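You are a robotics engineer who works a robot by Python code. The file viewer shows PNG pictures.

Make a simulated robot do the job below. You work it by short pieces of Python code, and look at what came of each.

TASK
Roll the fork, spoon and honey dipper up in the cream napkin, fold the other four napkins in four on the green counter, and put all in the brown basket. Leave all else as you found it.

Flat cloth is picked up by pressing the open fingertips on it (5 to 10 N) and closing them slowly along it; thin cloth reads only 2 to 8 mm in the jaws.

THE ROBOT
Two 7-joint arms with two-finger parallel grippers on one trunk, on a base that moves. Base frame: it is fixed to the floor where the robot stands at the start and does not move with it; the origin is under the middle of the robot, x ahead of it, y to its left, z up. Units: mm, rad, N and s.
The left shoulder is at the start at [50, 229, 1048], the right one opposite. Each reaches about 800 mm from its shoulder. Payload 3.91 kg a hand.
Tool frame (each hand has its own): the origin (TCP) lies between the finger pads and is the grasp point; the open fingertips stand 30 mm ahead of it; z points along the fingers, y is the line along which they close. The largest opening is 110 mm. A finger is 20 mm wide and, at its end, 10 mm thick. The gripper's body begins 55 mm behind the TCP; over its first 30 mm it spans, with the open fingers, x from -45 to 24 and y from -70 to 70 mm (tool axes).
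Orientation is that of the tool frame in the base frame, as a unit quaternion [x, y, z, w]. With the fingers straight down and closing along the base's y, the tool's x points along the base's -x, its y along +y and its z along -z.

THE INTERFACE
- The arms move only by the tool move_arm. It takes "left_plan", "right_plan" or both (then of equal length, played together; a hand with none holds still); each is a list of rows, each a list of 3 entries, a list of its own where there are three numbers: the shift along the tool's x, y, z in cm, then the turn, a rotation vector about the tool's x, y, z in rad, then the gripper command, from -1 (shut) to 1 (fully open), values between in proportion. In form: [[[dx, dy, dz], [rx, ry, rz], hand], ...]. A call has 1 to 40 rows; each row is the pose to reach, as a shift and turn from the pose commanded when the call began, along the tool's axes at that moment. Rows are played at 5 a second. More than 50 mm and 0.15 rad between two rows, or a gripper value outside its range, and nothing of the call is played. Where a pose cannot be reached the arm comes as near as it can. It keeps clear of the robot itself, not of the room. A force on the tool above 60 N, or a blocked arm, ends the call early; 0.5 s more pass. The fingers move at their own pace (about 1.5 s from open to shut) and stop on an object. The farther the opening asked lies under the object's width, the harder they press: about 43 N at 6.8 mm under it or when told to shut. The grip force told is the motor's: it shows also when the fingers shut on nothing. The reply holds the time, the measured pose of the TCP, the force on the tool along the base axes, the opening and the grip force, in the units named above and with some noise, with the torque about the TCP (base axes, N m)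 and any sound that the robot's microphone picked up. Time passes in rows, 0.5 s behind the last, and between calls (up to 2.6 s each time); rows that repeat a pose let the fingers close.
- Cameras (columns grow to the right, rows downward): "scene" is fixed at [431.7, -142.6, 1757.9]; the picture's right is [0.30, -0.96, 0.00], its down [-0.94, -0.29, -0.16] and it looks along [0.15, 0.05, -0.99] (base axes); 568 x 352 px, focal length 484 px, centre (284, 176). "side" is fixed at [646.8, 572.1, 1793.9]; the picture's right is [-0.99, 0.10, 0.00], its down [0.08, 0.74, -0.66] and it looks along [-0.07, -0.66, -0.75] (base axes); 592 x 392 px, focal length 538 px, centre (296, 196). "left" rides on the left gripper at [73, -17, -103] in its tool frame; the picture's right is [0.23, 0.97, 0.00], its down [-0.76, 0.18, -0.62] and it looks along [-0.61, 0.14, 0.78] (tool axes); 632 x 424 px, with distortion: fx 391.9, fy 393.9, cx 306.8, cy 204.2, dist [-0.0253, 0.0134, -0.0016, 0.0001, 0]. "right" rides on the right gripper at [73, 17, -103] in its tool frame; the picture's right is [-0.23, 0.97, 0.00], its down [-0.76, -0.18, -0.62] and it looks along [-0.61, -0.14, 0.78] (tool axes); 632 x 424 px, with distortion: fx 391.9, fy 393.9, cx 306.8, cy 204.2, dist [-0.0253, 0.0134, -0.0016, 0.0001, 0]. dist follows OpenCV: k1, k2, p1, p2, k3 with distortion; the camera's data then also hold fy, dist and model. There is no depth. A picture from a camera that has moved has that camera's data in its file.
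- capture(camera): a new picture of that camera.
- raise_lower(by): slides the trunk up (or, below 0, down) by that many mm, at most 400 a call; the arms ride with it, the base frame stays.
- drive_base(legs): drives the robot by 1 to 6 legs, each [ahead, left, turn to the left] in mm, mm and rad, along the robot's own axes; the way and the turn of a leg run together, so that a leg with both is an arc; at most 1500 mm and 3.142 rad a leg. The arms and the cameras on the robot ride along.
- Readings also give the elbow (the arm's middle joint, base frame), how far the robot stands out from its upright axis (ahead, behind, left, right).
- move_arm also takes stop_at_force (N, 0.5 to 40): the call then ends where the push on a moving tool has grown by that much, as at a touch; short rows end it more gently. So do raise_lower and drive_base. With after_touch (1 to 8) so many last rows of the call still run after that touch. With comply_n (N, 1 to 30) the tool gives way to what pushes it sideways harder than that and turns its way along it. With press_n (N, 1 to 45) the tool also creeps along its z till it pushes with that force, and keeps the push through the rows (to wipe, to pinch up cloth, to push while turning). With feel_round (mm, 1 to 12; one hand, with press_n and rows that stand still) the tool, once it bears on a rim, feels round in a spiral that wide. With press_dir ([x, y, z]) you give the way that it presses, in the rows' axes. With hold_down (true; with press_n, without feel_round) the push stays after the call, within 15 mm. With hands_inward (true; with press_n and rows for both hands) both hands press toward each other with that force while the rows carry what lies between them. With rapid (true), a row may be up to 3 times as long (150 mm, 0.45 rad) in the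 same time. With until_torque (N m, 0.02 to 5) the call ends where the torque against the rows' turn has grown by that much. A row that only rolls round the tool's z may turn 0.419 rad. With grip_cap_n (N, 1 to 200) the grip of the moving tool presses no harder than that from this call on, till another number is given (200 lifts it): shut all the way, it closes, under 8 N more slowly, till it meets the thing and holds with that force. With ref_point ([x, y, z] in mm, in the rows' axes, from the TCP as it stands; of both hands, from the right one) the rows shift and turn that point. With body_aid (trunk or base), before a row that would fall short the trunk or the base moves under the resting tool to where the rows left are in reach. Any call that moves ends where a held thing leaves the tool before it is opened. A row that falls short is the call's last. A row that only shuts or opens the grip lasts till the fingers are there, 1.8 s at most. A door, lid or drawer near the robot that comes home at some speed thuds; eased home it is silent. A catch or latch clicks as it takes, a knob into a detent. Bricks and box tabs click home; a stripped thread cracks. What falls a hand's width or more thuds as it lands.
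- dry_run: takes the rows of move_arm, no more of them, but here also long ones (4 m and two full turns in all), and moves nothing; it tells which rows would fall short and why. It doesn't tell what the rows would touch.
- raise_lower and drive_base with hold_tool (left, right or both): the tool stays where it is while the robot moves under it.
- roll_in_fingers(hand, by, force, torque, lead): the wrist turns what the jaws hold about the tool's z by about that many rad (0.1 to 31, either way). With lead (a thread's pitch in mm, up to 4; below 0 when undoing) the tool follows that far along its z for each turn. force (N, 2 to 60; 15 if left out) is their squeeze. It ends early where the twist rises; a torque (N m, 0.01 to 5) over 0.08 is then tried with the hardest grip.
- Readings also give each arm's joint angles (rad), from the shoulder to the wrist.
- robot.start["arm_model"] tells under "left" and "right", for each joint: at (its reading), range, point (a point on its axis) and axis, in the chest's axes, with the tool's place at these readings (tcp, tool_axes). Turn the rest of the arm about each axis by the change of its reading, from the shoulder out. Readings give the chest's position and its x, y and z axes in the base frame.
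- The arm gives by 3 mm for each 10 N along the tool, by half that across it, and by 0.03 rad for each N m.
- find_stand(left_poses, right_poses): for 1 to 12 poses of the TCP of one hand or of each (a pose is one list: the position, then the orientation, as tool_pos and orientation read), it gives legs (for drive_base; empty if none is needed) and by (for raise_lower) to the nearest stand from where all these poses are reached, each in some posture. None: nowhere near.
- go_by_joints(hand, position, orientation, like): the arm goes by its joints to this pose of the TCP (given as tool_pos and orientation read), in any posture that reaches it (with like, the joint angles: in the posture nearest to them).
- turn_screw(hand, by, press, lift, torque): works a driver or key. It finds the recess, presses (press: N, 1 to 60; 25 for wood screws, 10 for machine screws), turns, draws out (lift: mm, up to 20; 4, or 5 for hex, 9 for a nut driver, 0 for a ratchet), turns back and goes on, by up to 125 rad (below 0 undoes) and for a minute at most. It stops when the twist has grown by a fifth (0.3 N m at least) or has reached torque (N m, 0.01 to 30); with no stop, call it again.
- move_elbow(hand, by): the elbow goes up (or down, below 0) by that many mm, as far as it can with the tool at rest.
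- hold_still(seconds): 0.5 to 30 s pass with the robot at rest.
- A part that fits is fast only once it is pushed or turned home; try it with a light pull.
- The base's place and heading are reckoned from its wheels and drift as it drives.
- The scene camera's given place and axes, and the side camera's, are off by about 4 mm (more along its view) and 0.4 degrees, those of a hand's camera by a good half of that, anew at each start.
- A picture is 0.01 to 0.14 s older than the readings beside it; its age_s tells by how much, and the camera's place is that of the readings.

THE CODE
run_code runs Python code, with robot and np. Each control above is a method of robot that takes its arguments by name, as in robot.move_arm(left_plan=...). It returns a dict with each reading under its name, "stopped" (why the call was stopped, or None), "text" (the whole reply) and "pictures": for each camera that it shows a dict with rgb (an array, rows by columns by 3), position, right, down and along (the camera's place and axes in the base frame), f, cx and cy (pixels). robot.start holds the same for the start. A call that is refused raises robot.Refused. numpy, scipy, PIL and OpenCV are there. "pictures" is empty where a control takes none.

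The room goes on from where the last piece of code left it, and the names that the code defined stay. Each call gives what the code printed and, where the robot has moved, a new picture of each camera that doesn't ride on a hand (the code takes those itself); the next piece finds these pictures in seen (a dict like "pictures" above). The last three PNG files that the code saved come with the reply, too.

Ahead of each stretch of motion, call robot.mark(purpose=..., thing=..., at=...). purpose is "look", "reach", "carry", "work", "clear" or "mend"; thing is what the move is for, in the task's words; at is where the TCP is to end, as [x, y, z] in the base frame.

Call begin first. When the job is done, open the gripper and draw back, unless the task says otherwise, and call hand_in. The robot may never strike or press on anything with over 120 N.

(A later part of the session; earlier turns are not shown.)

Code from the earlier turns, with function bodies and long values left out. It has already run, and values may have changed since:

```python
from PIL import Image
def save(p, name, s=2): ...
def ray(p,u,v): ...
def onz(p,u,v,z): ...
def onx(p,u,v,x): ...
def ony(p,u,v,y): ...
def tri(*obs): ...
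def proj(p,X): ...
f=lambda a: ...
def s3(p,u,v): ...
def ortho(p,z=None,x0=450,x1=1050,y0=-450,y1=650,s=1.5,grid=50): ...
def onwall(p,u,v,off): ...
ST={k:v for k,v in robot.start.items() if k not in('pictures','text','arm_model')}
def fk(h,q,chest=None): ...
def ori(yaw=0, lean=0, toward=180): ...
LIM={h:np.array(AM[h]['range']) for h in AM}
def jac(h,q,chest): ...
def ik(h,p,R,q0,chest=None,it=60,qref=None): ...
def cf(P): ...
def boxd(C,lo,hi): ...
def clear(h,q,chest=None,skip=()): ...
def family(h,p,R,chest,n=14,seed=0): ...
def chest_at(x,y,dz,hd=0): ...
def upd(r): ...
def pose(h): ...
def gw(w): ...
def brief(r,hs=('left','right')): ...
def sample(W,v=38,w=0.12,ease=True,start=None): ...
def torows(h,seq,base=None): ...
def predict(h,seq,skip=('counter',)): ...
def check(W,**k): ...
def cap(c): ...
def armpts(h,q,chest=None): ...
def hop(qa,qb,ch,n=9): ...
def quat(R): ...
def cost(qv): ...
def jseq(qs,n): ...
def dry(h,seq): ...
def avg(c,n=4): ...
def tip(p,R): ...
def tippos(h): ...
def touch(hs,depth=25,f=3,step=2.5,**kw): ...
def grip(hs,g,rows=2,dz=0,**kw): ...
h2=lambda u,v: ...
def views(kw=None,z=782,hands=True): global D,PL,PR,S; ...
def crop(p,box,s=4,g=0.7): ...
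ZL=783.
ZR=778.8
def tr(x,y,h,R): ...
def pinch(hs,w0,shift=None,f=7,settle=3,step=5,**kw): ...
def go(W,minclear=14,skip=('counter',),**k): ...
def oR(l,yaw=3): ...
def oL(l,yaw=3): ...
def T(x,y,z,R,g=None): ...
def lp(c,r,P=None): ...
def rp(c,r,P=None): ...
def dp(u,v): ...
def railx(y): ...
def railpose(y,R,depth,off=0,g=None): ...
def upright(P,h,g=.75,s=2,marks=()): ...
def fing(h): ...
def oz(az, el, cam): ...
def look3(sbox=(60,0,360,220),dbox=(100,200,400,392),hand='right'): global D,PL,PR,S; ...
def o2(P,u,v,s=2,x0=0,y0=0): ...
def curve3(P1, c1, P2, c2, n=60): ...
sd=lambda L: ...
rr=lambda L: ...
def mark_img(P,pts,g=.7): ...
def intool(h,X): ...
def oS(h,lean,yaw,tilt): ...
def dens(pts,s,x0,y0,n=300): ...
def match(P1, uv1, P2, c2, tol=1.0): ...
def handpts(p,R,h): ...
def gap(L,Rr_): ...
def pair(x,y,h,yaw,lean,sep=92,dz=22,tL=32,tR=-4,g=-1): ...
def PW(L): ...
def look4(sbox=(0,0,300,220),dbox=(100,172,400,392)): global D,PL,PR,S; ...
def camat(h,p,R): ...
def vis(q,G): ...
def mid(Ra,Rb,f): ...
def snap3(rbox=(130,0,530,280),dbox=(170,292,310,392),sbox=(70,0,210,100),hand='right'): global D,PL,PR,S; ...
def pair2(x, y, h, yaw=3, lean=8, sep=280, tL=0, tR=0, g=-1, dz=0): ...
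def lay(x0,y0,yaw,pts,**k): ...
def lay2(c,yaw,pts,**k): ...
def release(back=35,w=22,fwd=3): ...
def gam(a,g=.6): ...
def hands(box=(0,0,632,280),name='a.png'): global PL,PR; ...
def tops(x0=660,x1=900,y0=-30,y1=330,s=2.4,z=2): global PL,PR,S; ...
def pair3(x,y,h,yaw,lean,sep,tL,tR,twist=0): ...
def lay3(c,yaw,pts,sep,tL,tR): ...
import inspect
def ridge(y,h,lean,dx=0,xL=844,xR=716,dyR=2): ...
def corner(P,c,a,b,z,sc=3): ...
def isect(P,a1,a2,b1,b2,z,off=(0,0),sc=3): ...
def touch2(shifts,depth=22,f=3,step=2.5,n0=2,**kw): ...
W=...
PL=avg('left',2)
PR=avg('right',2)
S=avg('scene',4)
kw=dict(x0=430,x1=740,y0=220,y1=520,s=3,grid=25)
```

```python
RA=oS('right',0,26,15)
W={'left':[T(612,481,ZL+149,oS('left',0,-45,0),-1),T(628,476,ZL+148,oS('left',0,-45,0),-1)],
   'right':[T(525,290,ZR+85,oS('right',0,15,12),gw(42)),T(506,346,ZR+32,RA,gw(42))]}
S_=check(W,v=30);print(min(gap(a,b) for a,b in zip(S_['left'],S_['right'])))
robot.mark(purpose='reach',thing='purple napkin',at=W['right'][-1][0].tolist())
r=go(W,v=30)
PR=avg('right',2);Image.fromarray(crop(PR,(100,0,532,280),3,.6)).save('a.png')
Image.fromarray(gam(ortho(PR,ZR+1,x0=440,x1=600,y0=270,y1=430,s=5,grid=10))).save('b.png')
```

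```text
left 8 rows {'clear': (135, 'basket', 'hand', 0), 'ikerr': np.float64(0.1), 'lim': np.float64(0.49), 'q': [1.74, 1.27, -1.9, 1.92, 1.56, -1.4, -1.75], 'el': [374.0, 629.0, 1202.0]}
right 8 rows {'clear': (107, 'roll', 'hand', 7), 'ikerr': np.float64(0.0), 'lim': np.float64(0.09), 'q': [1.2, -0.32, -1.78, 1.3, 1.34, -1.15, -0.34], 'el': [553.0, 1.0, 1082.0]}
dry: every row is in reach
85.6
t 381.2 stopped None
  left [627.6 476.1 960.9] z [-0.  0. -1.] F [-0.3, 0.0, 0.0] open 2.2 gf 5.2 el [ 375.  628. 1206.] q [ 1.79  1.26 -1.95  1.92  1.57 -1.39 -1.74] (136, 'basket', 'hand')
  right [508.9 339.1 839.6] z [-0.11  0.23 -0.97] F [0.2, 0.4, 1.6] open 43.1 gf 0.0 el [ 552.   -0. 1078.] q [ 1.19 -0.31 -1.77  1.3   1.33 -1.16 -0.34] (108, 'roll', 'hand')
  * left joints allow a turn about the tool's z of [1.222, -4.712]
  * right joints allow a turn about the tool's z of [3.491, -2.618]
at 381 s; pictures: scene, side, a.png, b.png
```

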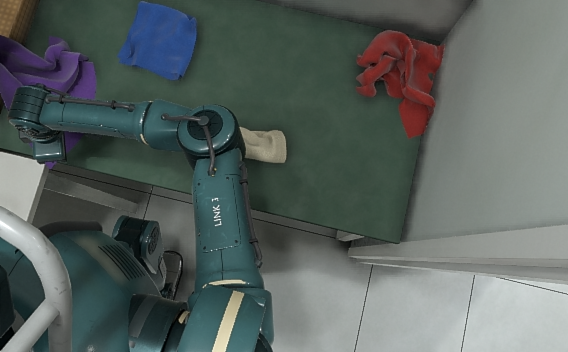

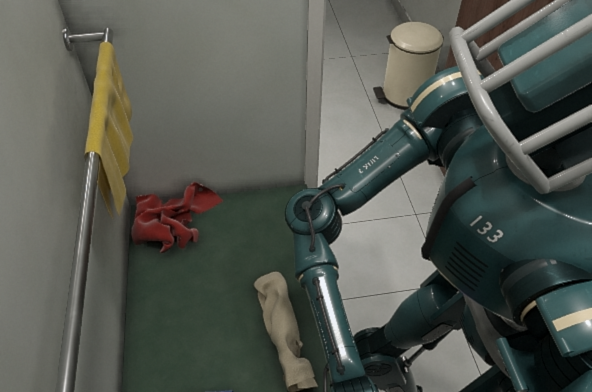

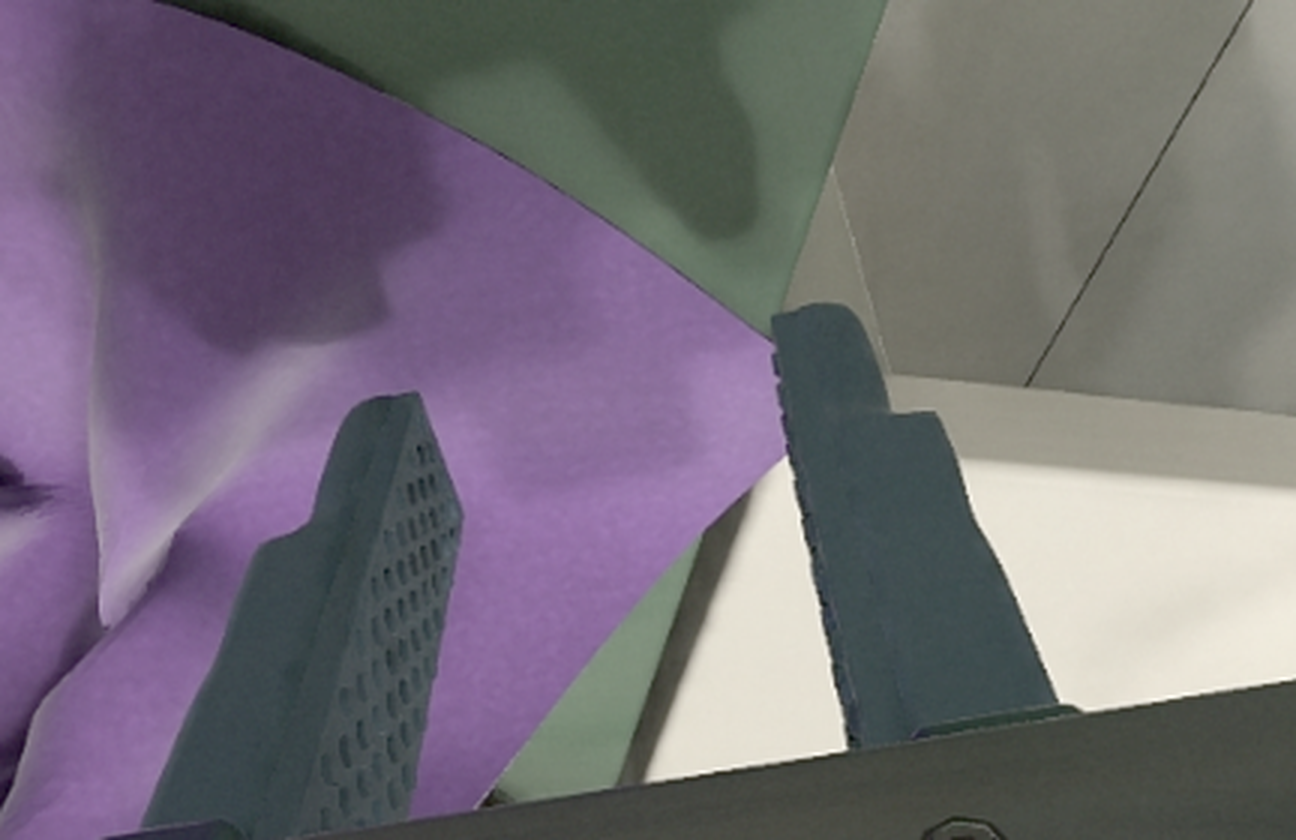

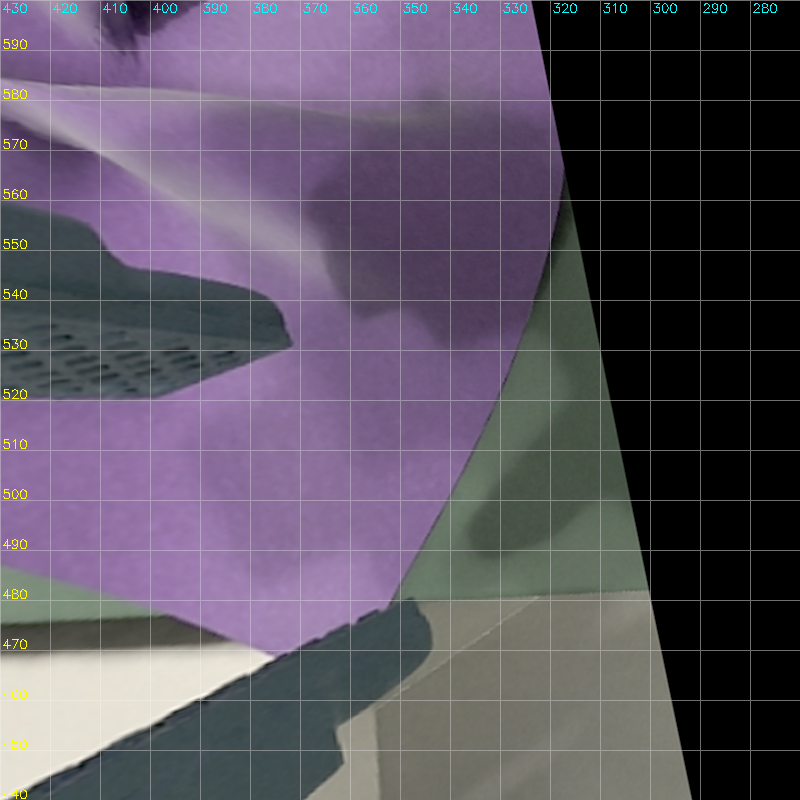

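```python
robot.mark(purpose='work',thing='purple napkin',at=[530,305,808])
W={'left':[T(624,448,ZL+140,oS('left',0,-45,0),-1)],'right':[T(509,352,ZR+10,RA,gw(42))]}
r=go(W,v=14)
r=touch2({'right':[0,0]},depth=16,f=3)
p,R=pose('right');R2=oS('right',0,22,6);t0=tippos('right')
W={'right':[T(t0[0]+24,t0[1]-52,t0[2]-1.5,R2,gw(42))]}
r=go(W,v=14,press_n=3)
PR=avg('right',2);Image.fromarray(crop(PR,(100,0,532,280),3,.6)).save('a.png')
Image.fromarray(gam(ortho(PR,ZR+1,x0=440,x1=600,y0=250,y1=410,s=5,grid=10))).save('b.png');print(tippos('right'))
```

```text
t 382.3 stopped None
  left [624.3 447.8 952.8] z [ 0.  0. -1.] F [-0.1, -0.1, 0.1] open 2.2 gf 5.4 el [ 389.  623. 1207.] q [ 1.76  1.22 -1.95  1.97  1.55 -1.36 -1.65] (128, 'basket', 'hand')
  right [512.7 344.6 817.9] z [-0.12  0.23 -0.97] F [0.2, 0.6, 1.5] open 43.1 gf 0.1 el [ 544.    9. 1071.] q [ 1.16 -0.34 -1.81  1.21  1.34 -1.12 -0.39] (92, 'roll', 'hand')
  * left joints allow a turn about the tool's z of [1.222, -4.538]
  * right joints allow a turn about the tool's z of [3.491, -2.618]
t 383.9 stopped stopped in row 5 (right hand): the force on the tool changed by as much as was asked; the commanded pose now lies on the row's line, as far along as the tool got
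  right [512.5 344.9 810.6] z [-0.12  0.23 -0.97] F [0.0, 0.4, 1.9] open 43.1 gf 0.1 el [ 542.   10. 1067.] q [ 1.14 -0.35 -1.82  1.19  1.33 -1.11 -0.4 ] (86, 'roll', 'hand')
  * right joints allow a turn about the tool's z of [3.491, -2.618]
  * stopped in row 5 (right hand) the force on the tool changed by as much as was asked; the commanded pose now lies on the row's line, as far along as the tool got
  tips [array([509. , 351.8, 781.6])]
t 385.7 stopped None
  right [534.6 297.6 809.2] z [-0.03  0.1  -0.99] F [-0.5, 1.6, 5.2] open 42.2 gf 0.1 el [ 557.  -11. 1079.] q [ 1.2  -0.27 -1.85  1.3   1.29 -1.21 -0.27] (78, 'roll', 'hand')
  * right joints allow a turn about the tool's z of [3.665, -2.618]
[533.59479879 300.72757284 779.38041149]
at 386 s; pictures: scene, side, a.png, b.png
```

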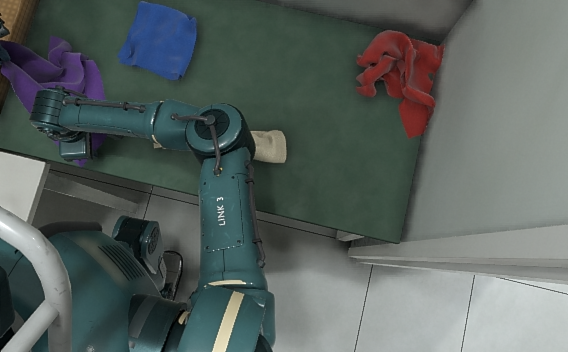

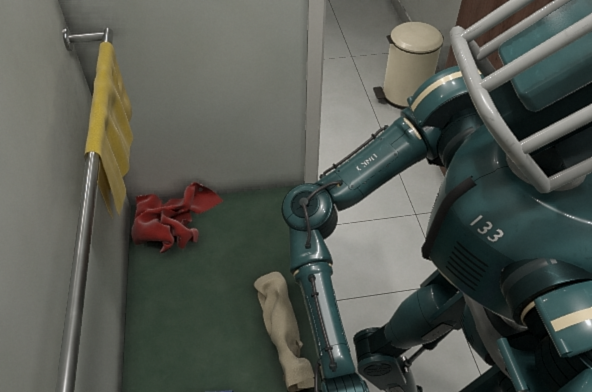

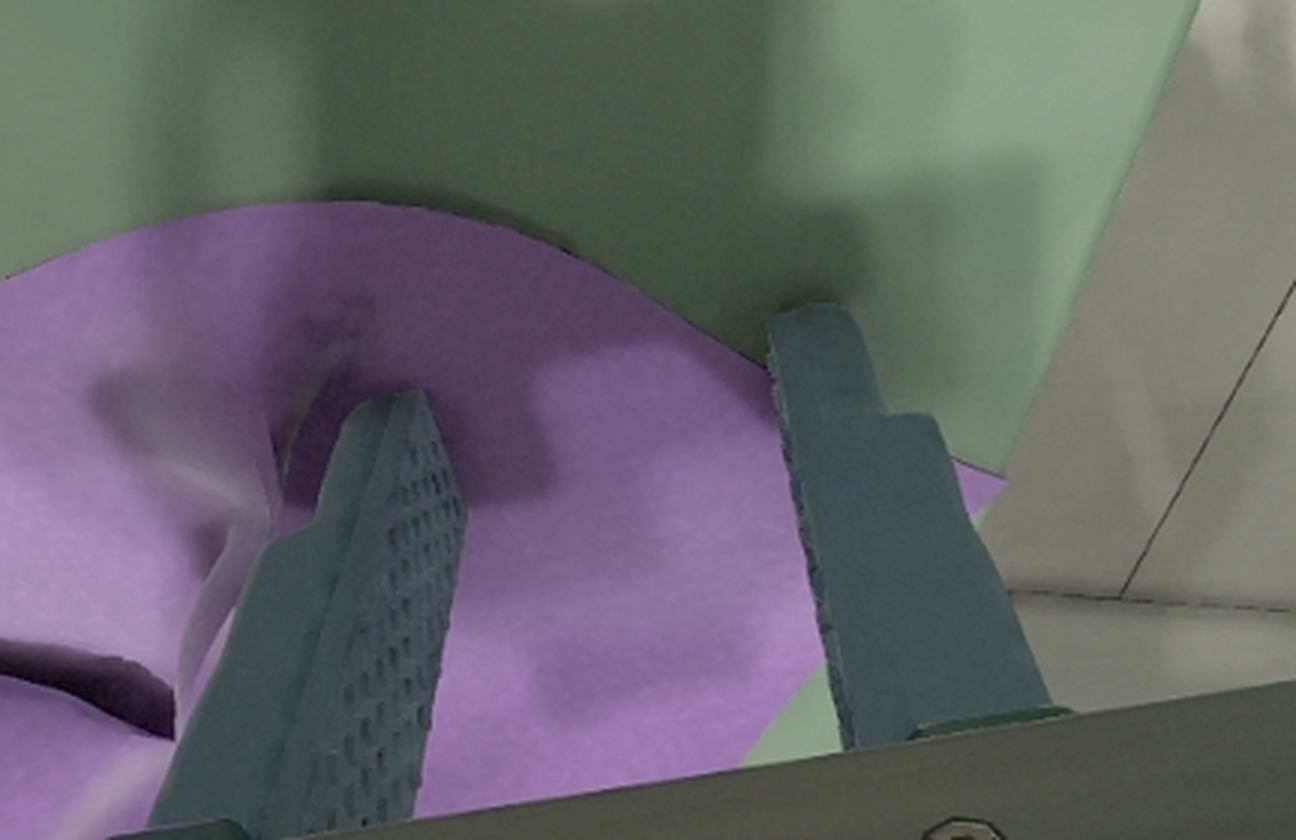

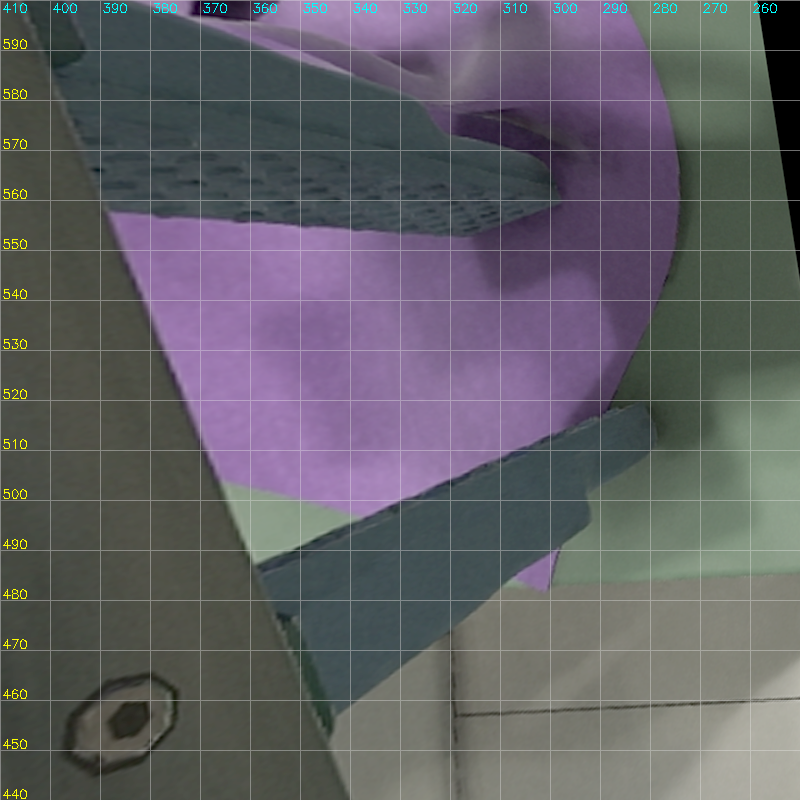

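```python
RA=oS('right',0,25,4)
W={'right':[T(532,301,ZR+11,R2,gw(42)),T(511,316.5,ZR+10,RA,gw(42))]}
check(W,v=14)
robot.mark(purpose='reach',thing='purple napkin',at=W['right'][-1][0].tolist())
r=go(W,v=14)
PR=avg('right',2);Image.fromarray(crop(PR,(100,0,532,280),3,.6)).save('a.png')
Image.fromarray(gam(ortho(PR,ZR+1,x0=440,x1=600,y0=250,y1=410,s=5,grid=10))).save('b.png');print(tippos('right'))
```

```text
right 5 rows {'clear': (85, 'roll', 'hand', 0), 'ikerr': np.float64(0.1), 'lim': np.float64(0.04), 'q': [1.21, -0.36, -1.85, 1.26, 1.3, -1.27, -0.27], 'el': [547.0, 13.0, 1084.0]}
dry: every row is in reach
t 387.1 stopped None
  right [511.7 315.  816.9] z [-0.03  0.05 -1.  ] F [0.2, 0.2, 1.0] open 42.2 gf 0.1 el [ 546.   15. 1082.] q [ 1.2  -0.36 -1.85  1.25  1.3  -1.28 -0.28] (91, 'white', 'hand')
  * right joints allow a turn about the tool's z of [3.491, -2.618]
[510.68820816 316.64428168 786.96218754]
at 387 s; pictures: scene, side, a.png, b.png
```

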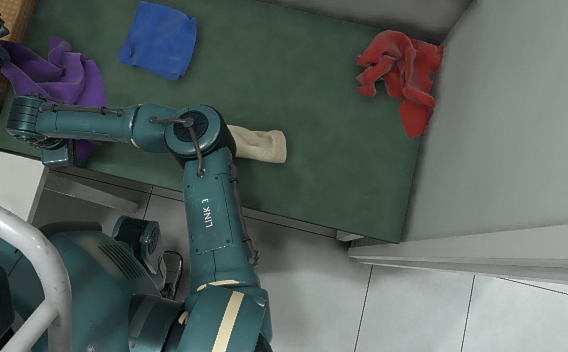

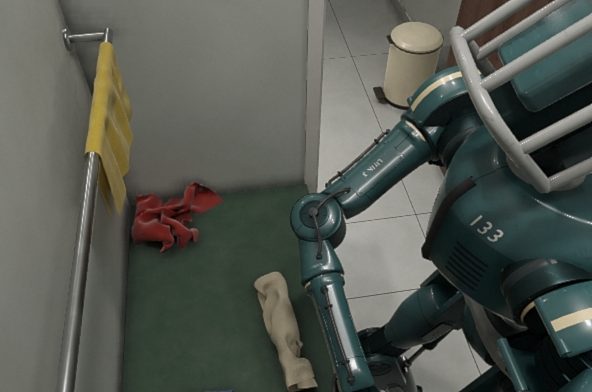

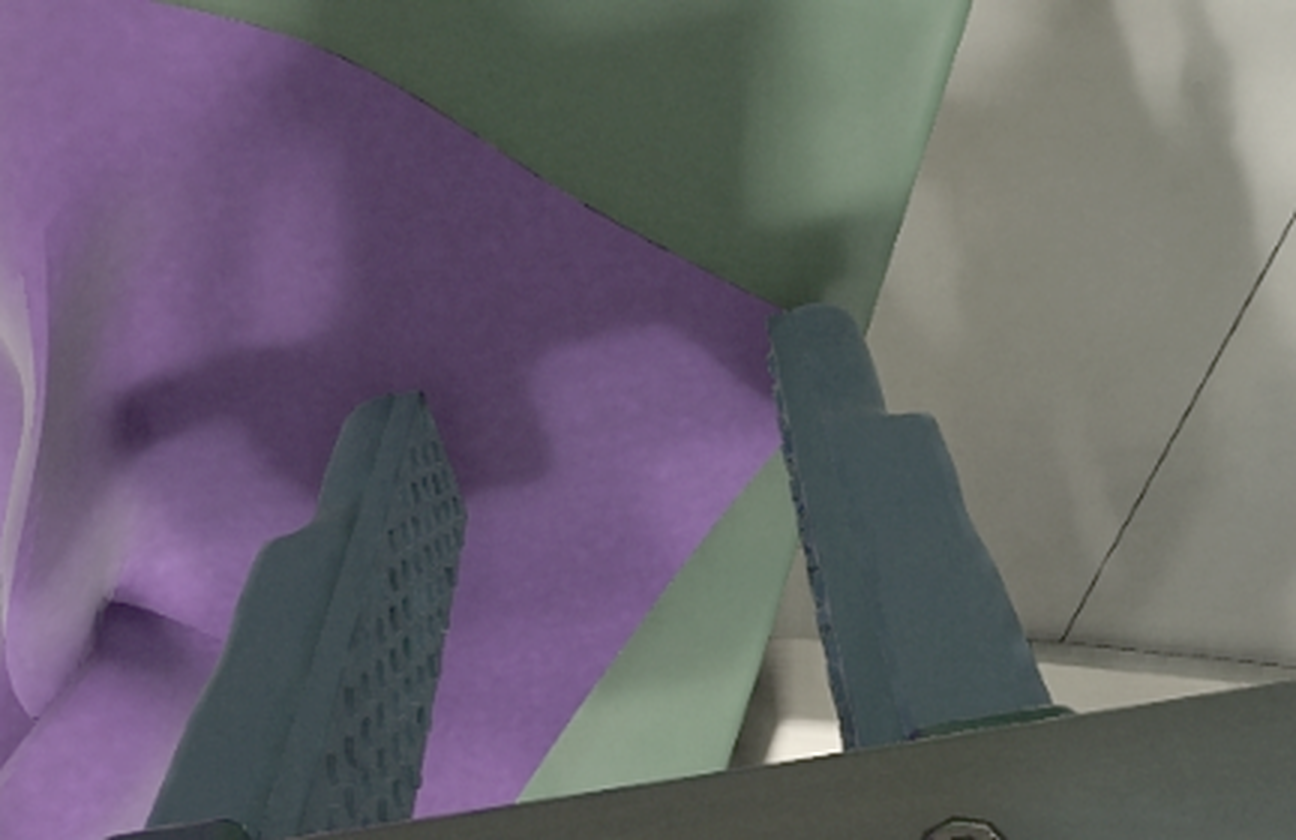

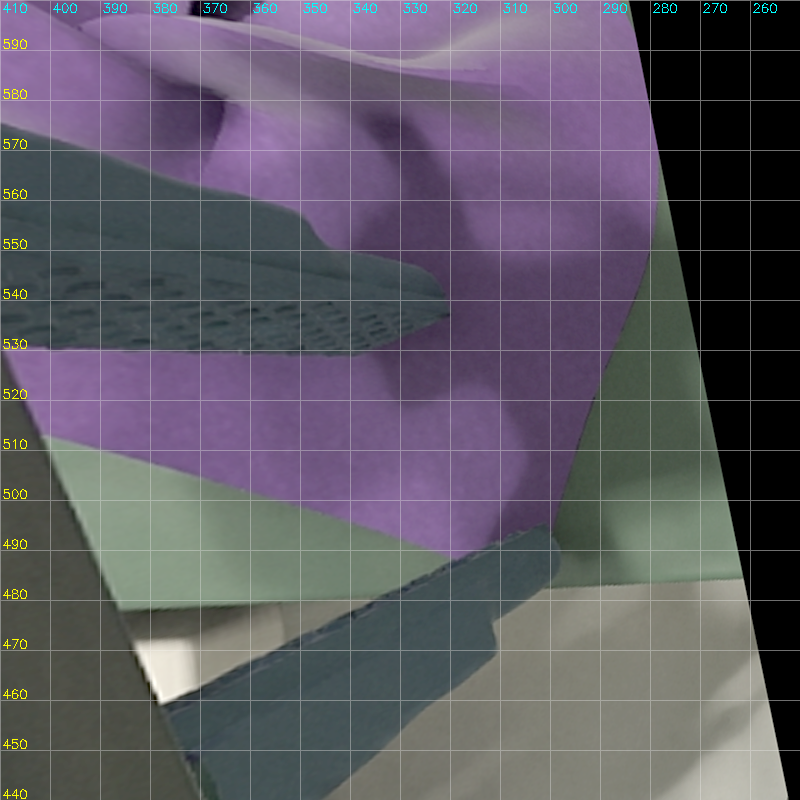

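```python
r=touch2({'right':[1.0,1.5]},depth=16,f=3)
robot.mark(purpose='work',thing='purple napkin',at=pose('right')[0].tolist())
r=pinch(['right'],42,shift=[1,0.5,0],settle=2)
PR=avg('right',2);Image.fromarray(crop(PR,(100,0,532,280),3,.6)).save('a.png')
```

```text
t 388.6 stopped stopped in row 5 (right hand): the force on the tool changed by as much as was asked; the commanded pose now lies on the row's line, as far along as the tool got
  right [512.4 316.5 810. ] z [-0.03  0.05 -1.  ] F [0.3, 0.1, 1.6] open 42.2 gf 0.2 el [ 543.   17. 1078.] q [ 1.18 -0.37 -1.86  1.22  1.3  -1.26 -0.29] (84, 'white', 'hand')
  * right joints allow a turn about the tool's z of [3.316, -2.618]
  * stopped in row 5 (right hand) the force on the tool changed by as much as was asked; the commanded pose now lies on the row's line, as far along as the tool got
  tips [array([511.4, 318.1, 780.1])]
t 397.0 stopped None
  right [513.2 317.5 809.4] z [-0.03  0.06 -1.  ] F [0.3, 1.3, 5.2] open 2.2 gf 6.5 el [ 542.   17. 1077.] q [ 1.18 -0.38 -1.86  1.21  1.29 -1.27 -0.3 ] (84, 'white', 'hand')
  * left_mean force [-0.18, -0.24, 0.17]
  * right_mean force [0.05, 1.04, 7.61]
  * right joints allow a turn about the tool's z of [3.316, -2.618]
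  tips [array([512.2, 319.2, 779.5])]
at 397 s; pictures: scene, side, a.png
```

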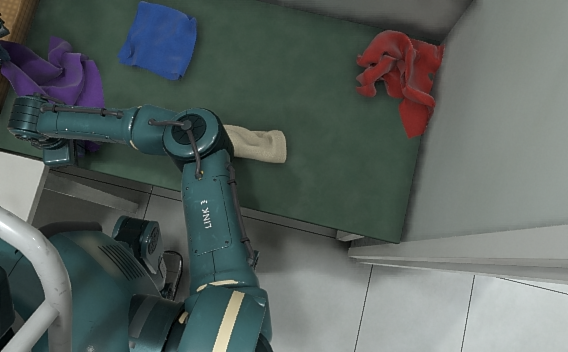

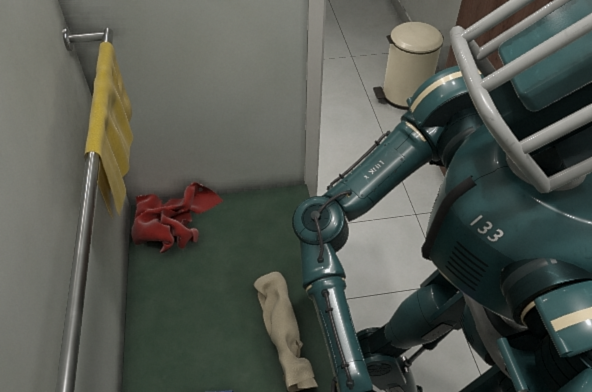

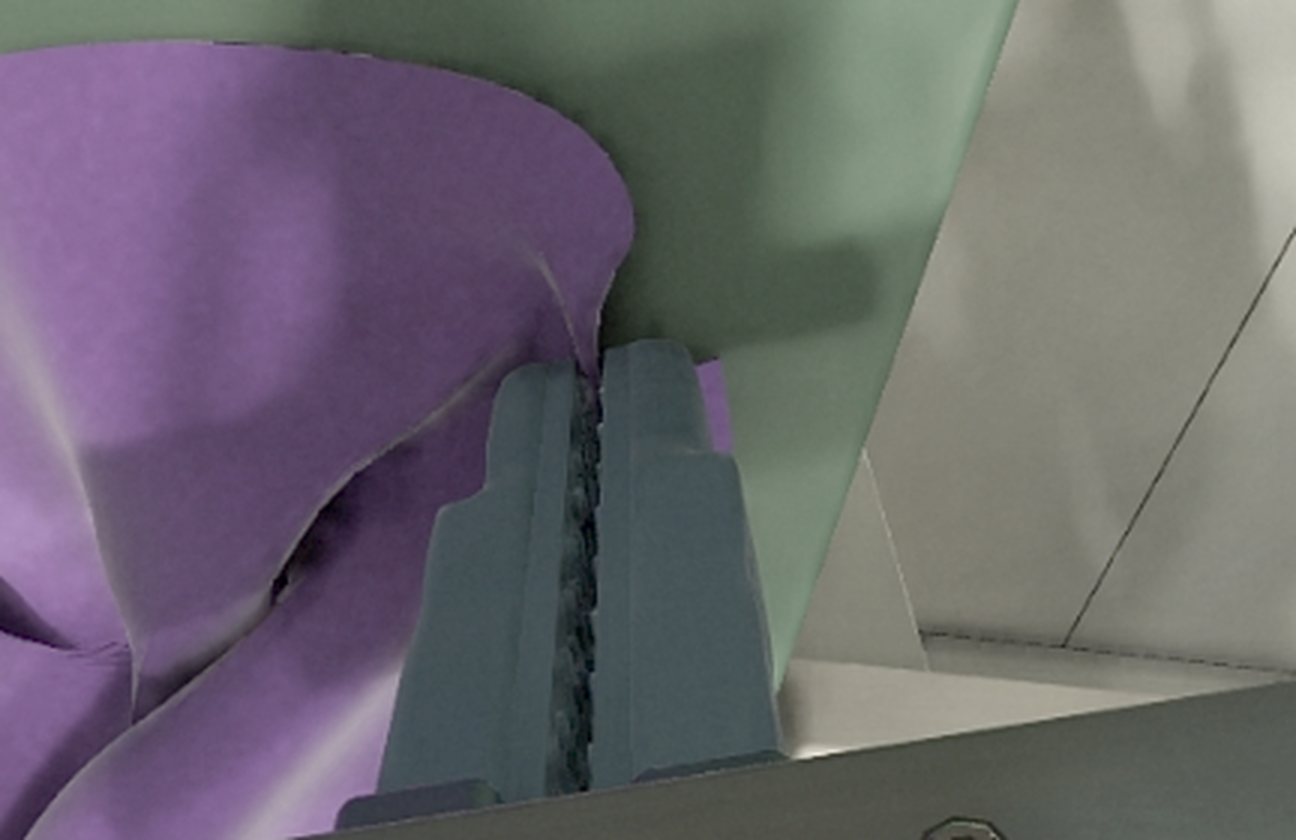

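```python
import linecache
L0=[(T(622,445,ZL+190,oS('left',0,-32,6),-1),T(532,275,ZR+105,oS('right',0,18,8),-1)),
    (T(608,432,ZL+285,oS('left',0,-10,14),-1),T(570,212,ZR+260,oS('right',0,8,10),-1)),
    pair3(600,270,342,3,3,236,20,10),pair3(640,110,342,3,3,236,20,8),pair3(688,12,318,3,3,236,20,4)]
S_=check(PW(L0),v=32,w=0.09)
print([round(np.linalg.norm((a[0]+30*a[1][:,2])-(b[0]+30*b[1][:,2]))) for a,b in zip(S_['left'],S_['right'])])
for tR in (0,4,8):
    L1=lay3((698,12),3,[(0,0,262,3),(25,0,238,4),(62,0,207,6),(106,0,162,10),(146,0,119,14),(166,0,96,16),(137,0,92,12),(104,0,75,7),(78,0,47,3),(64,0,10,0)],233,20,tR)
    S2=sample(PW(L0+L1),v=30,w=0.09);print(tR,predict('right',S2['right'],('counter','roll')),predict('left',S2['left'],('counter','roll')))
```

```text
left 23 rows {'clear': (108, 'rail', 'hand', 22), 'ikerr': np.float64(0.0), 'lim': np.float64(0.37), 'q': [1.98, 0.49, -1.73, 1.71, 2.02, -1.22, -0.39], 'el': [529.0, 472.0, 1301.0]}
right 23 rows {'clear': (-41, 'part', 'upper', 22), 'ikerr': np.float64(0.0), 'lim': np.float64(0.06), 'q': [1.61, 0.87, -1.22, 1.78, 1.68, -1.85, -0.65], 'el': [510.0, -341.0, 1205.0]}
dry: every row is in reach
[220, 216, 213, 212, 212, 213, 214, 217, 221, 227, 230, 232, 235, 239, 241, 240, 238, 236, 236, 236, 236, 236, 236]
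0 {'clear': (-41, 'part', 'upper', 22), 'ikerr': np.float64(0.0), 'lim': np.float64(0.06), 'q': [1.15, 0.62, -1.47, 1.28, 1.28, -1.33, -0.91], 'el': [537.0, -278.0, 1084.0]} {'clear': (26, 'back', 'hand', 32), 'ikerr': np.float64(0.0), 'lim': np.float64(0.37), 'q': [1.38, 0.27, -1.92, 1.17, 1.81, -0.86, -0.76], 'el': [568.0, 409.0, 1127.0]}
4 {'clear': (-43, 'frame', 'upper', 24), 'ikerr': np.float64(0.0), 'lim': np.float64(0.06), 'q': [1.13, 0.64, -1.44, 1.28, 1.33, -1.3, -0.96], 'el': [531.0, -285.0, 1082.0]} {'clear': (26, 'back', 'hand', 32), 'ikerr': np.float64(0.0), 'lim': np.float64(0.37), 'q': [1.38, 0.27, -1.92, 1.17, 1.81, -0.86, -0.76], 'el': [568.0, 409.0, 1127.0]}
8 {'clear': (-48, 'frame', 'upper', 24), 'ikerr': np.float64(0.0), 'lim': np.float64(0.06), 'q': [1.11, 0.67, -1.41, 1.27, 1.38, -1.27, -1.01], 'el': [526.0, -291.0, 1080.0]} {'clear': (26, 'back', 'hand', 32), 'ikerr': np.float64(0.0), 'lim': np.float64(0.37), 'q': [1.38, 0.27, -1.92, 1.17, 1.81, -0.86, -0.76], 'el': [568.0, 409.0, 1127.0]}
at 397 s; pictures: scene, side
```

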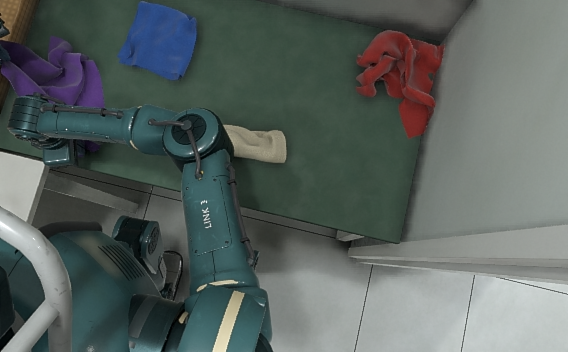

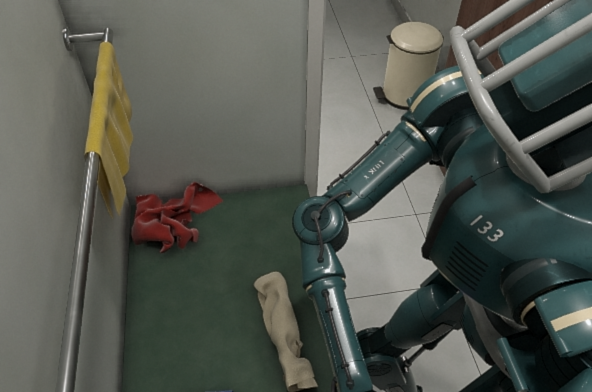

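```python
def swivel(h,p,R,q0,chest=None,n=40,st=0.06):
    q,e=ik(h,p,R,q0,chest);out=[]
    for sg in (-1,1):
        qq=q.copy();prev=None
        for i in range(n):
            J=jac(h,qq,chest)[3];v=np.linalg.svd(J)[2][-1]
            if prev is None: v=v*sg*np.sign(v[2])
            elif v@prev<0: v=-v
            prev=v;q2,e=ik(h,p,R,qq+st*v,chest)
            if e>1 or np.minimum(q2-LIM[h][:,0],LIM[h][:,1]-q2).min()<0.03: break
            qq=q2;out.append((sg*(i+1),qq.copy()))
    out.append((0,q));out.sort(key=lambda x:x[0]);return out
q0=np.array([1.61,0.87,-1.22,1.78,1.68,-1.85,-0.65])
for nm,P in [('hang',pair3(688,12,318,3,3,236,20,4)),('hang lean15',pair3(688,12,318,3,15,236,20,4)),('start',pair3(698,12,262,3,3,236,20,4)),('fwd',pair3(864,20,96,3,16,236,20,4)),('end',pair3(762,15,10,3,0,236,20,4))]:
    print(nm)
    for k,q in swivel('right',P[1][0],P[1][1],q0)[::4]:
        print('  ',k,q.round(2),fk('right',q)[2][3].round(),clear('right',q,skip=('counter','roll')))
```

```text
hang
   -32 [ 2.55  0.64 -2.52  1.78  2.3  -1.18 -0.95] [ 450. -294. 1393.] (16, 'frame', 'upper')
   -28 [ 2.47  0.72 -2.38  1.78  2.19 -1.27 -0.87] [ 457. -312. 1370.] (-4, 'frame', 'upper')
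   -24 [ 2.37  0.79 -2.23  1.78  2.1  -1.35 -0.82] [ 465. -326. 1346.] (-19, 'frame', 'upper')
   -20 [ 2.25  0.84 -2.07  1.78  2.02 -1.44 -0.77] [ 473. -336. 1321.] (-32, 'frame', 'upper')
   -16 [ 2.13  0.88 -1.9   1.78  1.94 -1.52 -0.74] [ 480. -343. 1298.] (-41, 'frame', 'upper')
   -12 [ 2.    0.9  -1.73  1.78  1.88 -1.6  -0.71] [ 488. -346. 1275.] (-45, 'frame', 'upper')
   -8 [ 1.87  0.9  -1.56  1.78  1.81 -1.68 -0.68] [ 495. -347. 1252.] (-46, 'frame', 'upper')
   -4 [ 1.74  0.89 -1.39  1.78  1.75 -1.77 -0.67] [ 502. -345. 1229.] (-45, 'frame', 'upper')
   0 [ 1.61  0.87 -1.22  1.78  1.68 -1.85 -0.65] [ 510. -341. 1206.] (-41, 'part', 'upper')
   4 [ 1.49  0.83 -1.05  1.78  1.62 -1.94 -0.65] [ 517. -333. 1182.] (-34, 'part', 'upper')
hang lean15
   -32 [ 2.62  0.76 -2.51  1.98  2.05 -1.04 -0.77] [ 426. -322. 1385.] (12, 'frame', 'upper')
   -28 [ 2.52  0.84 -2.36  1.98  1.96 -1.14 -0.71] [ 434. -339. 1360.] (-3, 'frame', 'upper')
   -24 [ 2.41  0.9  -2.21  1.98  1.88 -1.23 -0.68] [ 443. -351. 1335.] (-14, 'frame', 'upper')
   -20 [ 2.28  0.95 -2.05  1.98  1.82 -1.32 -0.65] [ 451. -359. 1311.] (-22, 'frame', 'upper')
   -16 [ 2.15  0.98 -1.88  1.98  1.76 -1.4  -0.63] [ 458. -364. 1289.] (-30, 'frame', 'upper')
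   -12 [ 2.01  1.   -1.71  1.98  1.71 -1.48 -0.62] [ 466. -367. 1267.] (-37, 'frame', 'upper')
   -8 [ 1.87  1.   -1.54  1.98  1.66 -1.56 -0.61] [ 473. -367. 1245.] (-44, 'frame', 'upper')
   -4 [ 1.73  0.99 -1.37  1.98  1.61 -1.64 -0.6 ] [ 480. -365. 1224.] (-51, 'frame', 'upper')
   0 [ 1.59  0.97 -1.2   1.98  1.56 -1.72 -0.6 ] [ 488. -361. 1202.] (-59, 'frame', 'upper')
   4 [ 1.46  0.93 -1.03  1.98  1.5  -1.81 -0.61] [ 496. -355. 1179.] (-53, 'frame', 'upper')
   8 [ 1.34  0.88 -0.87  1.98  1.44 -1.91 -0.62] [ 504. -344. 1154.] (-44, 'frame', 'upper')
start
   -31 [ 2.42  0.65 -2.52  1.8   2.2  -1.07 -0.91] [ 474. -296. 1370.] (7, 'frame', 'upper')
   -27 [ 2.34  0.73 -2.38  1.8   2.09 -1.16 -0.84] [ 479. -313. 1346.] (-11, 'frame', 'upper')
   -23 [ 2.23  0.8  -2.23  1.8   1.99 -1.25 -0.79] [ 483. -327. 1321.] (-26, 'frame', 'upper')
   -19 [ 2.12  0.85 -2.07  1.8   1.91 -1.34 -0.76] [ 487. -337. 1296.] (-36, 'frame', 'upper')
   -15 [ 2.    0.88 -1.91  1.8   1.84 -1.43 -0.73] [ 491. -344. 1272.] (-43, 'frame', 'upper')
   -11 [ 1.87  0.9  -1.74  1.8   1.77 -1.51 -0.71] [ 496. -348. 1248.] (-47, 'frame', 'upper')
   -7 [ 1.74  0.91 -1.57  1.8   1.71 -1.59 -0.69] [ 500. -349. 1224.] (-48, 'frame', 'upper')
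   -3 [ 1.61  0.9  -1.39  1.8   1.64 -1.68 -0.69] [ 504. -347. 1201.] (-47, 'frame', 'upper')
   1 [ 1.48  0.88 -1.22  1.8   1.58 -1.76 -0.68] [ 508. -343. 1177.] (-43, 'frame', 'upper')
   5 [ 1.35  0.85 -1.06  1.8   1.51 -1.85 -0.69] [ 512. -336. 1153.] (-36, 'part', 'upper')
   9 [ 1.24  0.79 -0.9   1.8   1.43 -1.95 -0.7 ] [ 516. -325. 1128.] (-25, 'frame', 'upper')
fwd
   -28 [ 1.82  0.39 -2.5   1.16  2.14 -0.68 -1.1 ] [ 579. -219. 1247.] (28, 'back', 'hand')
   -24 [ 1.77  0.44 -2.37  1.16  1.99 -0.75 -1.04] [ 576. -234. 1233.] (28, 'back', 'hand')
   -20 [ 1.7   0.49 -2.22  1.16  1.84 -0.82 -1.  ] [ 573. -247. 1216.] (28, 'back', 'hand')
   -16 [ 1.63  0.54 -2.06  1.16  1.71 -0.9  -0.98] [ 569. -257. 1197.] (28, 'back', 'hand')
   -12 [ 1.54  0.57 -1.89  1.16  1.58 -0.98 -0.97] [ 565. -264. 1177.] (28, 'back', 'hand')
   -8 [ 1.45  0.59 -1.72  1.16  1.47 -1.06 -0.98] [ 561. -269. 1156.] (28, 'back', 'hand')
   -4 [ 1.36  0.59 -1.55  1.16  1.35 -1.14 -0.99] [ 557. -270. 1135.] (27, 'part', 'upper')
   0 [ 1.27  0.58 -1.38  1.16  1.24 -1.22 -1.02] [ 553. -268. 1114.] (28, 'back', 'hand')
   4 [ 1.18  0.56 -1.2   1.16  1.13 -1.29 -1.05] [ 548. -263. 1093.] (28, 'back', 'hand')
   8 [ 1.09  0.52 -1.03  1.16  1.01 -1.37 -1.09] [ 544. -255. 1072.] (28, 'back', 'hand')
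   12 [ 1.02  0.48 -0.87  1.16  0.9  -1.44 -1.14] [ 540. -243. 1053.] (28, 'back', 'hand')
   16 [ 0.95  0.42 -0.71  1.16  0.77 -1.5  -1.2 ] [ 536. -228. 1035.] (28, 'back', 'hand')
   20 [ 0.89  0.35 -0.55  1.16  0.64 -1.56 -1.27] [ 533. -210. 1019.] (28, 'back', 'hand')
   24 [ 0.85  0.27 -0.4   1.16  0.5  -1.61 -1.34] [ 530. -189. 1006.] (28, 'back', 'hand')
   28 [ 0.82  0.18 -0.25  1.16  0.36 -1.65 -1.43] [ 528. -167.  997.] (28, 'back', 'hand')
   32 [ 0.81  0.1  -0.11  1.16  0.22 -1.67 -1.52] [ 526. -142.  991.] (28, 'back', 'hand')
   36 [ 0.8   0.01  0.03  1.16  0.07 -1.69 -1.61] [ 526. -118.  989.] (28, 'back', 'hand')
   40 [ 0.81 -0.08  0.17  1.16 -0.08 -1.69 -1.7 ] [526. -93. 992.] (28, 'back', 'hand')
end
   -27 [ 1.71  0.42 -2.53  1.28  2.17 -0.75 -1.07] [ 580. -229. 1214.] (67, 'part', 'upper')
   -23 [ 1.65  0.48 -2.39  1.28  2.02 -0.82 -1.02] [ 574. -246. 1199.] (51, 'part', 'upper')
   -19 [ 1.58  0.54 -2.24  1.28  1.88 -0.9  -0.97] [ 568. -260. 1181.] (37, 'part', 'upper')
   -15 [ 1.5   0.59 -2.09  1.28  1.75 -0.98 -0.95] [ 561. -271. 1162.] (26, 'part', 'upper')
   -11 [ 1.41  0.62 -1.92  1.28  1.63 -1.07 -0.94] [ 553. -279. 1142.] (19, 'part', 'upper')
   -7 [ 1.31  0.64 -1.75  1.28  1.52 -1.15 -0.94] [ 545. -284. 1121.] (14, 'part', 'upper')
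   -3 [ 1.21  0.65 -1.58  1.28  1.42 -1.23 -0.95] [ 537. -286. 1100.] (12, 'part', 'upper')
   1 [ 1.11  0.64 -1.41  1.28  1.31 -1.32 -0.96] [ 529. -285. 1078.] (14, 'frame', 'upper')
   5 [ 1.01  0.62 -1.24  1.28  1.21 -1.4  -0.99] [ 521. -281. 1057.] (19, 'frame', 'upper')
   9 [ 0.92  0.59 -1.07  1.28  1.1  -1.47 -1.03] [ 513. -273. 1036.] (27, 'frame', 'upper')
   13 [ 0.84  0.54 -0.9   1.28  0.98 -1.55 -1.07] [ 505. -262. 1016.] (38, 'part', 'upper')
   17 [ 0.76  0.48 -0.74  1.28  0.86 -1.62 -1.13] [ 498. -248.  997.] (53, 'frame', 'upper')
   21 [ 0.7   0.41 -0.59  1.28  0.73 -1.69 -1.19] [ 491. -230.  980.] (72, 'frame', 'upper')
   25 [ 0.65  0.33 -0.45  1.28  0.6  -1.75 -1.27] [ 486. -209.  966.] (93, 'frame', 'upper')
   29 [ 0.61  0.24 -0.31  1.28  0.45 -1.8  -1.35] [ 481. -186.  954.] (104, 'back', 'hand')
   33 [ 0.59  0.15 -0.18  1.28  0.31 -1.83 -1.44] [ 478. -161.  947.] (104, 'back', 'hand')
   37 [ 0.58  0.06 -0.05  1.28  0.16 -1.86 -1.54] [ 476. -135.  943.] (104, 'back', 'hand')
at 397 s; pictures: none, as the robot has not moved
```

```python
def simq(h,seq,q,chest=None,skip=('counter','roll')):
    worst=(1e9,);emax=0;ml=(9,)
    for i,(p,R,g) in enumerate(seq):
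        q,e=ik(h,p,R,q,chest);emax=max(emax,e);c=clear(h,q,chest,skip=skip)+(i,);m=np.minimum(q-LIM[h][:,0],LIM[h][:,1]-q)
        if m.min()<ml[0]: ml=(round(float(m.min()),2),int(m.argmin())+1,i)
        if c[0]<worst[0]:worst=c
    return q,dict(clear=worst,ikerr=round(float(emax),1),lim=ml,el=fk(h,q,chest)[2][3].round().tolist())
def startof(P): return {'left':P[0][:2],'right':P[1][:2]}
ch0=(np.array(ST['chest position']),np.array(ST['chest axes']).T)
for dz in (0,80):
  ch=(ch0[0]+[0,0,dz],ch0[1])
  for ln in (10,25,35,45):
    LA=[L0[0],pair3(600,320,275,-8,ln*.6,228,14,8),pair3(630,250,335,3,ln,236,20,6)]
    SA=sample(PW(LA),v=32,w=0.09);qa,inf=simq('right',SA['right'],np.array(ST['right_joint angles']),ch)
    LB=[pair3(670,110,335,3,ln,236,20,3),pair3(695,12,305,3,ln,236,20,0)]+lay3((698,12),3,[(0,0,262,ln),(25,0,238,ln),(62,0,207,ln*.8+3),(106,0,162,ln*.5+8),(146,0,119,ln*.2+14),(166,0,96,16),(137,0,92,12),(104,0,75,7),(78,0,47,3),(64,0,10,0)],233,20,0)
    SB=sample(PW(LB),v=30,w=0.09,start=startof(LA[-1]))
    print('dz',dz,'lean',ln,inf)
    for k,q in [x for x in swivel('right',*LA[-1][1][:2],qa,ch) if x[0]>=0][::5]:
        print('    ',k,fk('right',q,ch)[2][3].round(),simq('right',SB['right'],q,ch)[1])
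```

```text
dz 0 lean 10 {'clear': (99, 'white', 'hand', 0), 'ikerr': 0.0, 'lim': (0.06, 2, 0), 'el': [589.0, -181.0, 1244.0]}
     0 [ 589. -181. 1244.] {'clear': (-48, 'frame', 'upper', 9), 'ikerr': 0.0, 'lim': (0.21, 6, 6), 'el': [539.0, -278.0, 1089.0]}
     5 [ 596. -166. 1203.] {'clear': (-40, 'part', 'upper', 9), 'ikerr': 0.0, 'lim': (0.06, 6, 5), 'el': [528.0, -274.0, 1062.0]}
dz 0 lean 25 {'clear': (99, 'white', 'hand', 0), 'ikerr': 0.0, 'lim': (0.06, 2, 0), 'el': [585.0, -189.0, 1259.0]}
     0 [ 585. -189. 1259.] {'clear': (-59, 'frame', 'upper', 11), 'ikerr': 0.0, 'lim': (0.33, 6, 0), 'el': [542.0, -278.0, 1099.0]}
     5 [ 594. -176. 1214.] {'clear': (-56, 'frame', 'upper', 7), 'ikerr': 0.0, 'lim': (0.17, 6, 0), 'el': [532.0, -276.0, 1071.0]}
dz 0 lean 35 {'clear': (100, 'white', 'hand', 0), 'ikerr': 0.0, 'lim': (0.06, 2, 0), 'el': [582.0, -189.0, 1269.0]}
     0 [ 582. -189. 1269.] {'clear': (-58, 'frame', 'upper', 12), 'ikerr': 0.0, 'lim': (0.23, 4, 9), 'el': [546.0, -277.0, 1109.0]}
     5 [ 593. -178. 1223.] {'clear': (-57, 'frame', 'upper', 12), 'ikerr': 0.0, 'lim': (0.2, 6, 0), 'el': [535.0, -277.0, 1081.0]}
     10 [ 597. -161. 1177.] {'clear': (-54, 'frame', 'upper', 7), 'ikerr': 0.0, 'lim': (0.04, 6, 0), 'el': [524.0, -272.0, 1052.0]}
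dz 0 lean 45 {'clear': (100, 'white', 'hand', 0), 'ikerr': 0.0, 'lim': (0.06, 2, 0), 'el': [580.0, -183.0, 1281.0]}
     0 [ 580. -183. 1281.] {'clear': (-58, 'frame', 'upper', 13), 'ikerr': 0.0, 'lim': (0.12, 4, 9), 'el': [552.0, -275.0, 1125.0]}
     5 [ 592. -177. 1232.] {'clear': (-58, 'frame', 'upper', 6), 'ikerr': 0.0, 'lim': (0.12, 4, 9), 'el': [541.0, -278.0, 1097.0]}
     10 [ 597. -164. 1184.] {'clear': (-52, 'frame', 'upper', 6), 'ikerr': 0.0, 'lim': (0.06, 6, 0), 'el': [530.0, -275.0, 1067.0]}
dz 80 lean 10 {'clear': (99, 'white', 'hand', 0), 'ikerr': 1.6, 'lim': (0.02, 2, 0), 'el': [592.0, -191.0, 1290.0]}
     0 [ 592. -191. 1290.] {'clear': (-54, 'frame', 'upper', 8), 'ikerr': 0.0, 'lim': (0.39, 6, 5), 'el': [542.0, -249.0, 1142.0]}
     5 [ 593. -181. 1245.] {'clear': (-50, 'frame', 'upper', 8), 'ikerr': 0.0, 'lim': (0.25, 6, 1), 'el': [530.0, -248.0, 1120.0]}
     10 [ 589. -165. 1203.] {'clear': (-40, 'frame', 'upper', 9), 'ikerr': 0.0, 'lim': (0.1, 6, 3), 'el': [519.0, -243.0, 1099.0]}
dz 80 lean 25 {'clear': (99, 'white', 'hand', 0), 'ikerr': 1.7, 'lim': (0.02, 2, 0), 'el': [590.0, -193.0, 1304.0]}
     0 [ 590. -193. 1304.] {'clear': (-58, 'frame', 'upper', 11), 'ikerr': 0.1, 'lim': (0.32, 4, 6), 'el': [548.0, -247.0, 1152.0]}
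     5 [ 593. -187. 1256.] {'clear': (-55, 'frame', 'upper', 11), 'ikerr': 0.0, 'lim': (0.3, 6, 0), 'el': [536.0, -249.0, 1130.0]}
     10 [ 589. -175. 1210.] {'clear': (-51, 'frame', 'upper', 7), 'ikerr': 0.0, 'lim': (0.15, 6, 0), 'el': [524.0, -245.0, 1108.0]}
dz 80 lean 35 {'clear': (100, 'white', 'hand', 0), 'ikerr': 0.9, 'lim': (0.02, 2, 0), 'el': [589.0, -187.0, 1317.0]}
     0 [ 589. -187. 1317.] {'clear': (-54, 'frame', 'upper', 12), 'ikerr': 0.0, 'lim': (0.19, 4, 6), 'el': [555.0, -244.0, 1166.0]}
     5 [ 593. -186. 1267.] {'clear': (-56, 'frame', 'upper', 12), 'ikerr': 0.1, 'lim': (0.19, 4, 6), 'el': [544.0, -248.0, 1144.0]}
     10 [ 590. -178. 1218.] {'clear': (-57, 'frame', 'upper', 6), 'ikerr': 0.0, 'lim': (0.18, 6, 0), 'el': [531.0, -248.0, 1121.0]}
     15 [ 581. -164. 1173.] {'clear': (-47, 'frame', 'upper', 6), 'ikerr': 0.0, 'lim': (0.05, 6, 0), 'el': [518.0, -242.0, 1097.0]}
dz 80 lean 45 {'clear': (100, 'white', 'hand', 0), 'ikerr': 1.1, 'lim': (0.02, 2, 0), 'el': [590.0, -174.0, 1325.0]}
     0 [ 590. -174. 1325.] {'clear': (-58, 'frame', 'upper', 12), 'ikerr': 0.1, 'lim': (0.08, 4, 5), 'el': [564.0, -237.0, 1183.0]}
     5 [ 595. -178. 1274.] {'clear': (-54, 'frame', 'upper', 13), 'ikerr': 0.0, 'lim': (0.08, 4, 5), 'el': [553.0, -245.0, 1161.0]}
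     10 [ 592. -176. 1224.] {'clear': (-52, 'frame', 'upper', 13), 'ikerr': 0.1, 'lim': (0.08, 4, 5), 'el': [540.0, -249.0, 1138.0]}
     15 [ 582. -167. 1176.] {'clear': (-49, 'frame', 'upper', 6), 'ikerr': 0.1, 'lim': (0.07, 6, 0), 'el': [527.0, -247.0, 1114.0]}
at 397 s; pictures: none, as the robot has not moved
```

```python
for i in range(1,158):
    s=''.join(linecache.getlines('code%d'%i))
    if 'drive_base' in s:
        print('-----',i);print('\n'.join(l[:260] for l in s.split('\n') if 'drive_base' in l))
S=avg('scene',4);D=avg('side',4)
Image.fromarray(crop(S,(0,130,400,352),4,.55)).save('a.png');Image.fromarray(crop(D,(280,100,592,392),4,.55)).save('b.png')
print(robot.start['text'][:2500] if 'text' in robot.start else robot.start.keys())
```

```text
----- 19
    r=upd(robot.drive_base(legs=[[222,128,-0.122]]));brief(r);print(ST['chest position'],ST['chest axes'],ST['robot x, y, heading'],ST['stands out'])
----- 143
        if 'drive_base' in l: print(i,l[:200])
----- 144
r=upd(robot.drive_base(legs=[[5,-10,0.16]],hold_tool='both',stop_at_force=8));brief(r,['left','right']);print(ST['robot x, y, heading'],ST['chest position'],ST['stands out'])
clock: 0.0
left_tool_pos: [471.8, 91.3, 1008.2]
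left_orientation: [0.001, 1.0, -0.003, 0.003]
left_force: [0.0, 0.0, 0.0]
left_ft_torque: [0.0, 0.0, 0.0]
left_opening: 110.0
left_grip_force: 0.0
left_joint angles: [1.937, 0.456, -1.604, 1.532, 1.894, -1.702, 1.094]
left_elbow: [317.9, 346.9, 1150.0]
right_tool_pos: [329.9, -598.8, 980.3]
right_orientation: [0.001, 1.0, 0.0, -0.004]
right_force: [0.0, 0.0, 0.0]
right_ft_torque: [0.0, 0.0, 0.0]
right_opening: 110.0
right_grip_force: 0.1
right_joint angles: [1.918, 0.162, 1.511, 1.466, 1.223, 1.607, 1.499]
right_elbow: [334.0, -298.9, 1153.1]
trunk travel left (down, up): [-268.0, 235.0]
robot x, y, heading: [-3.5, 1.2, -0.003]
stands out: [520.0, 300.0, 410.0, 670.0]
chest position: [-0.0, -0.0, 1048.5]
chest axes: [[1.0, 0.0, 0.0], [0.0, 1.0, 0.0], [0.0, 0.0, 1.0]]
at 397 s; pictures: a.png, b.png
```

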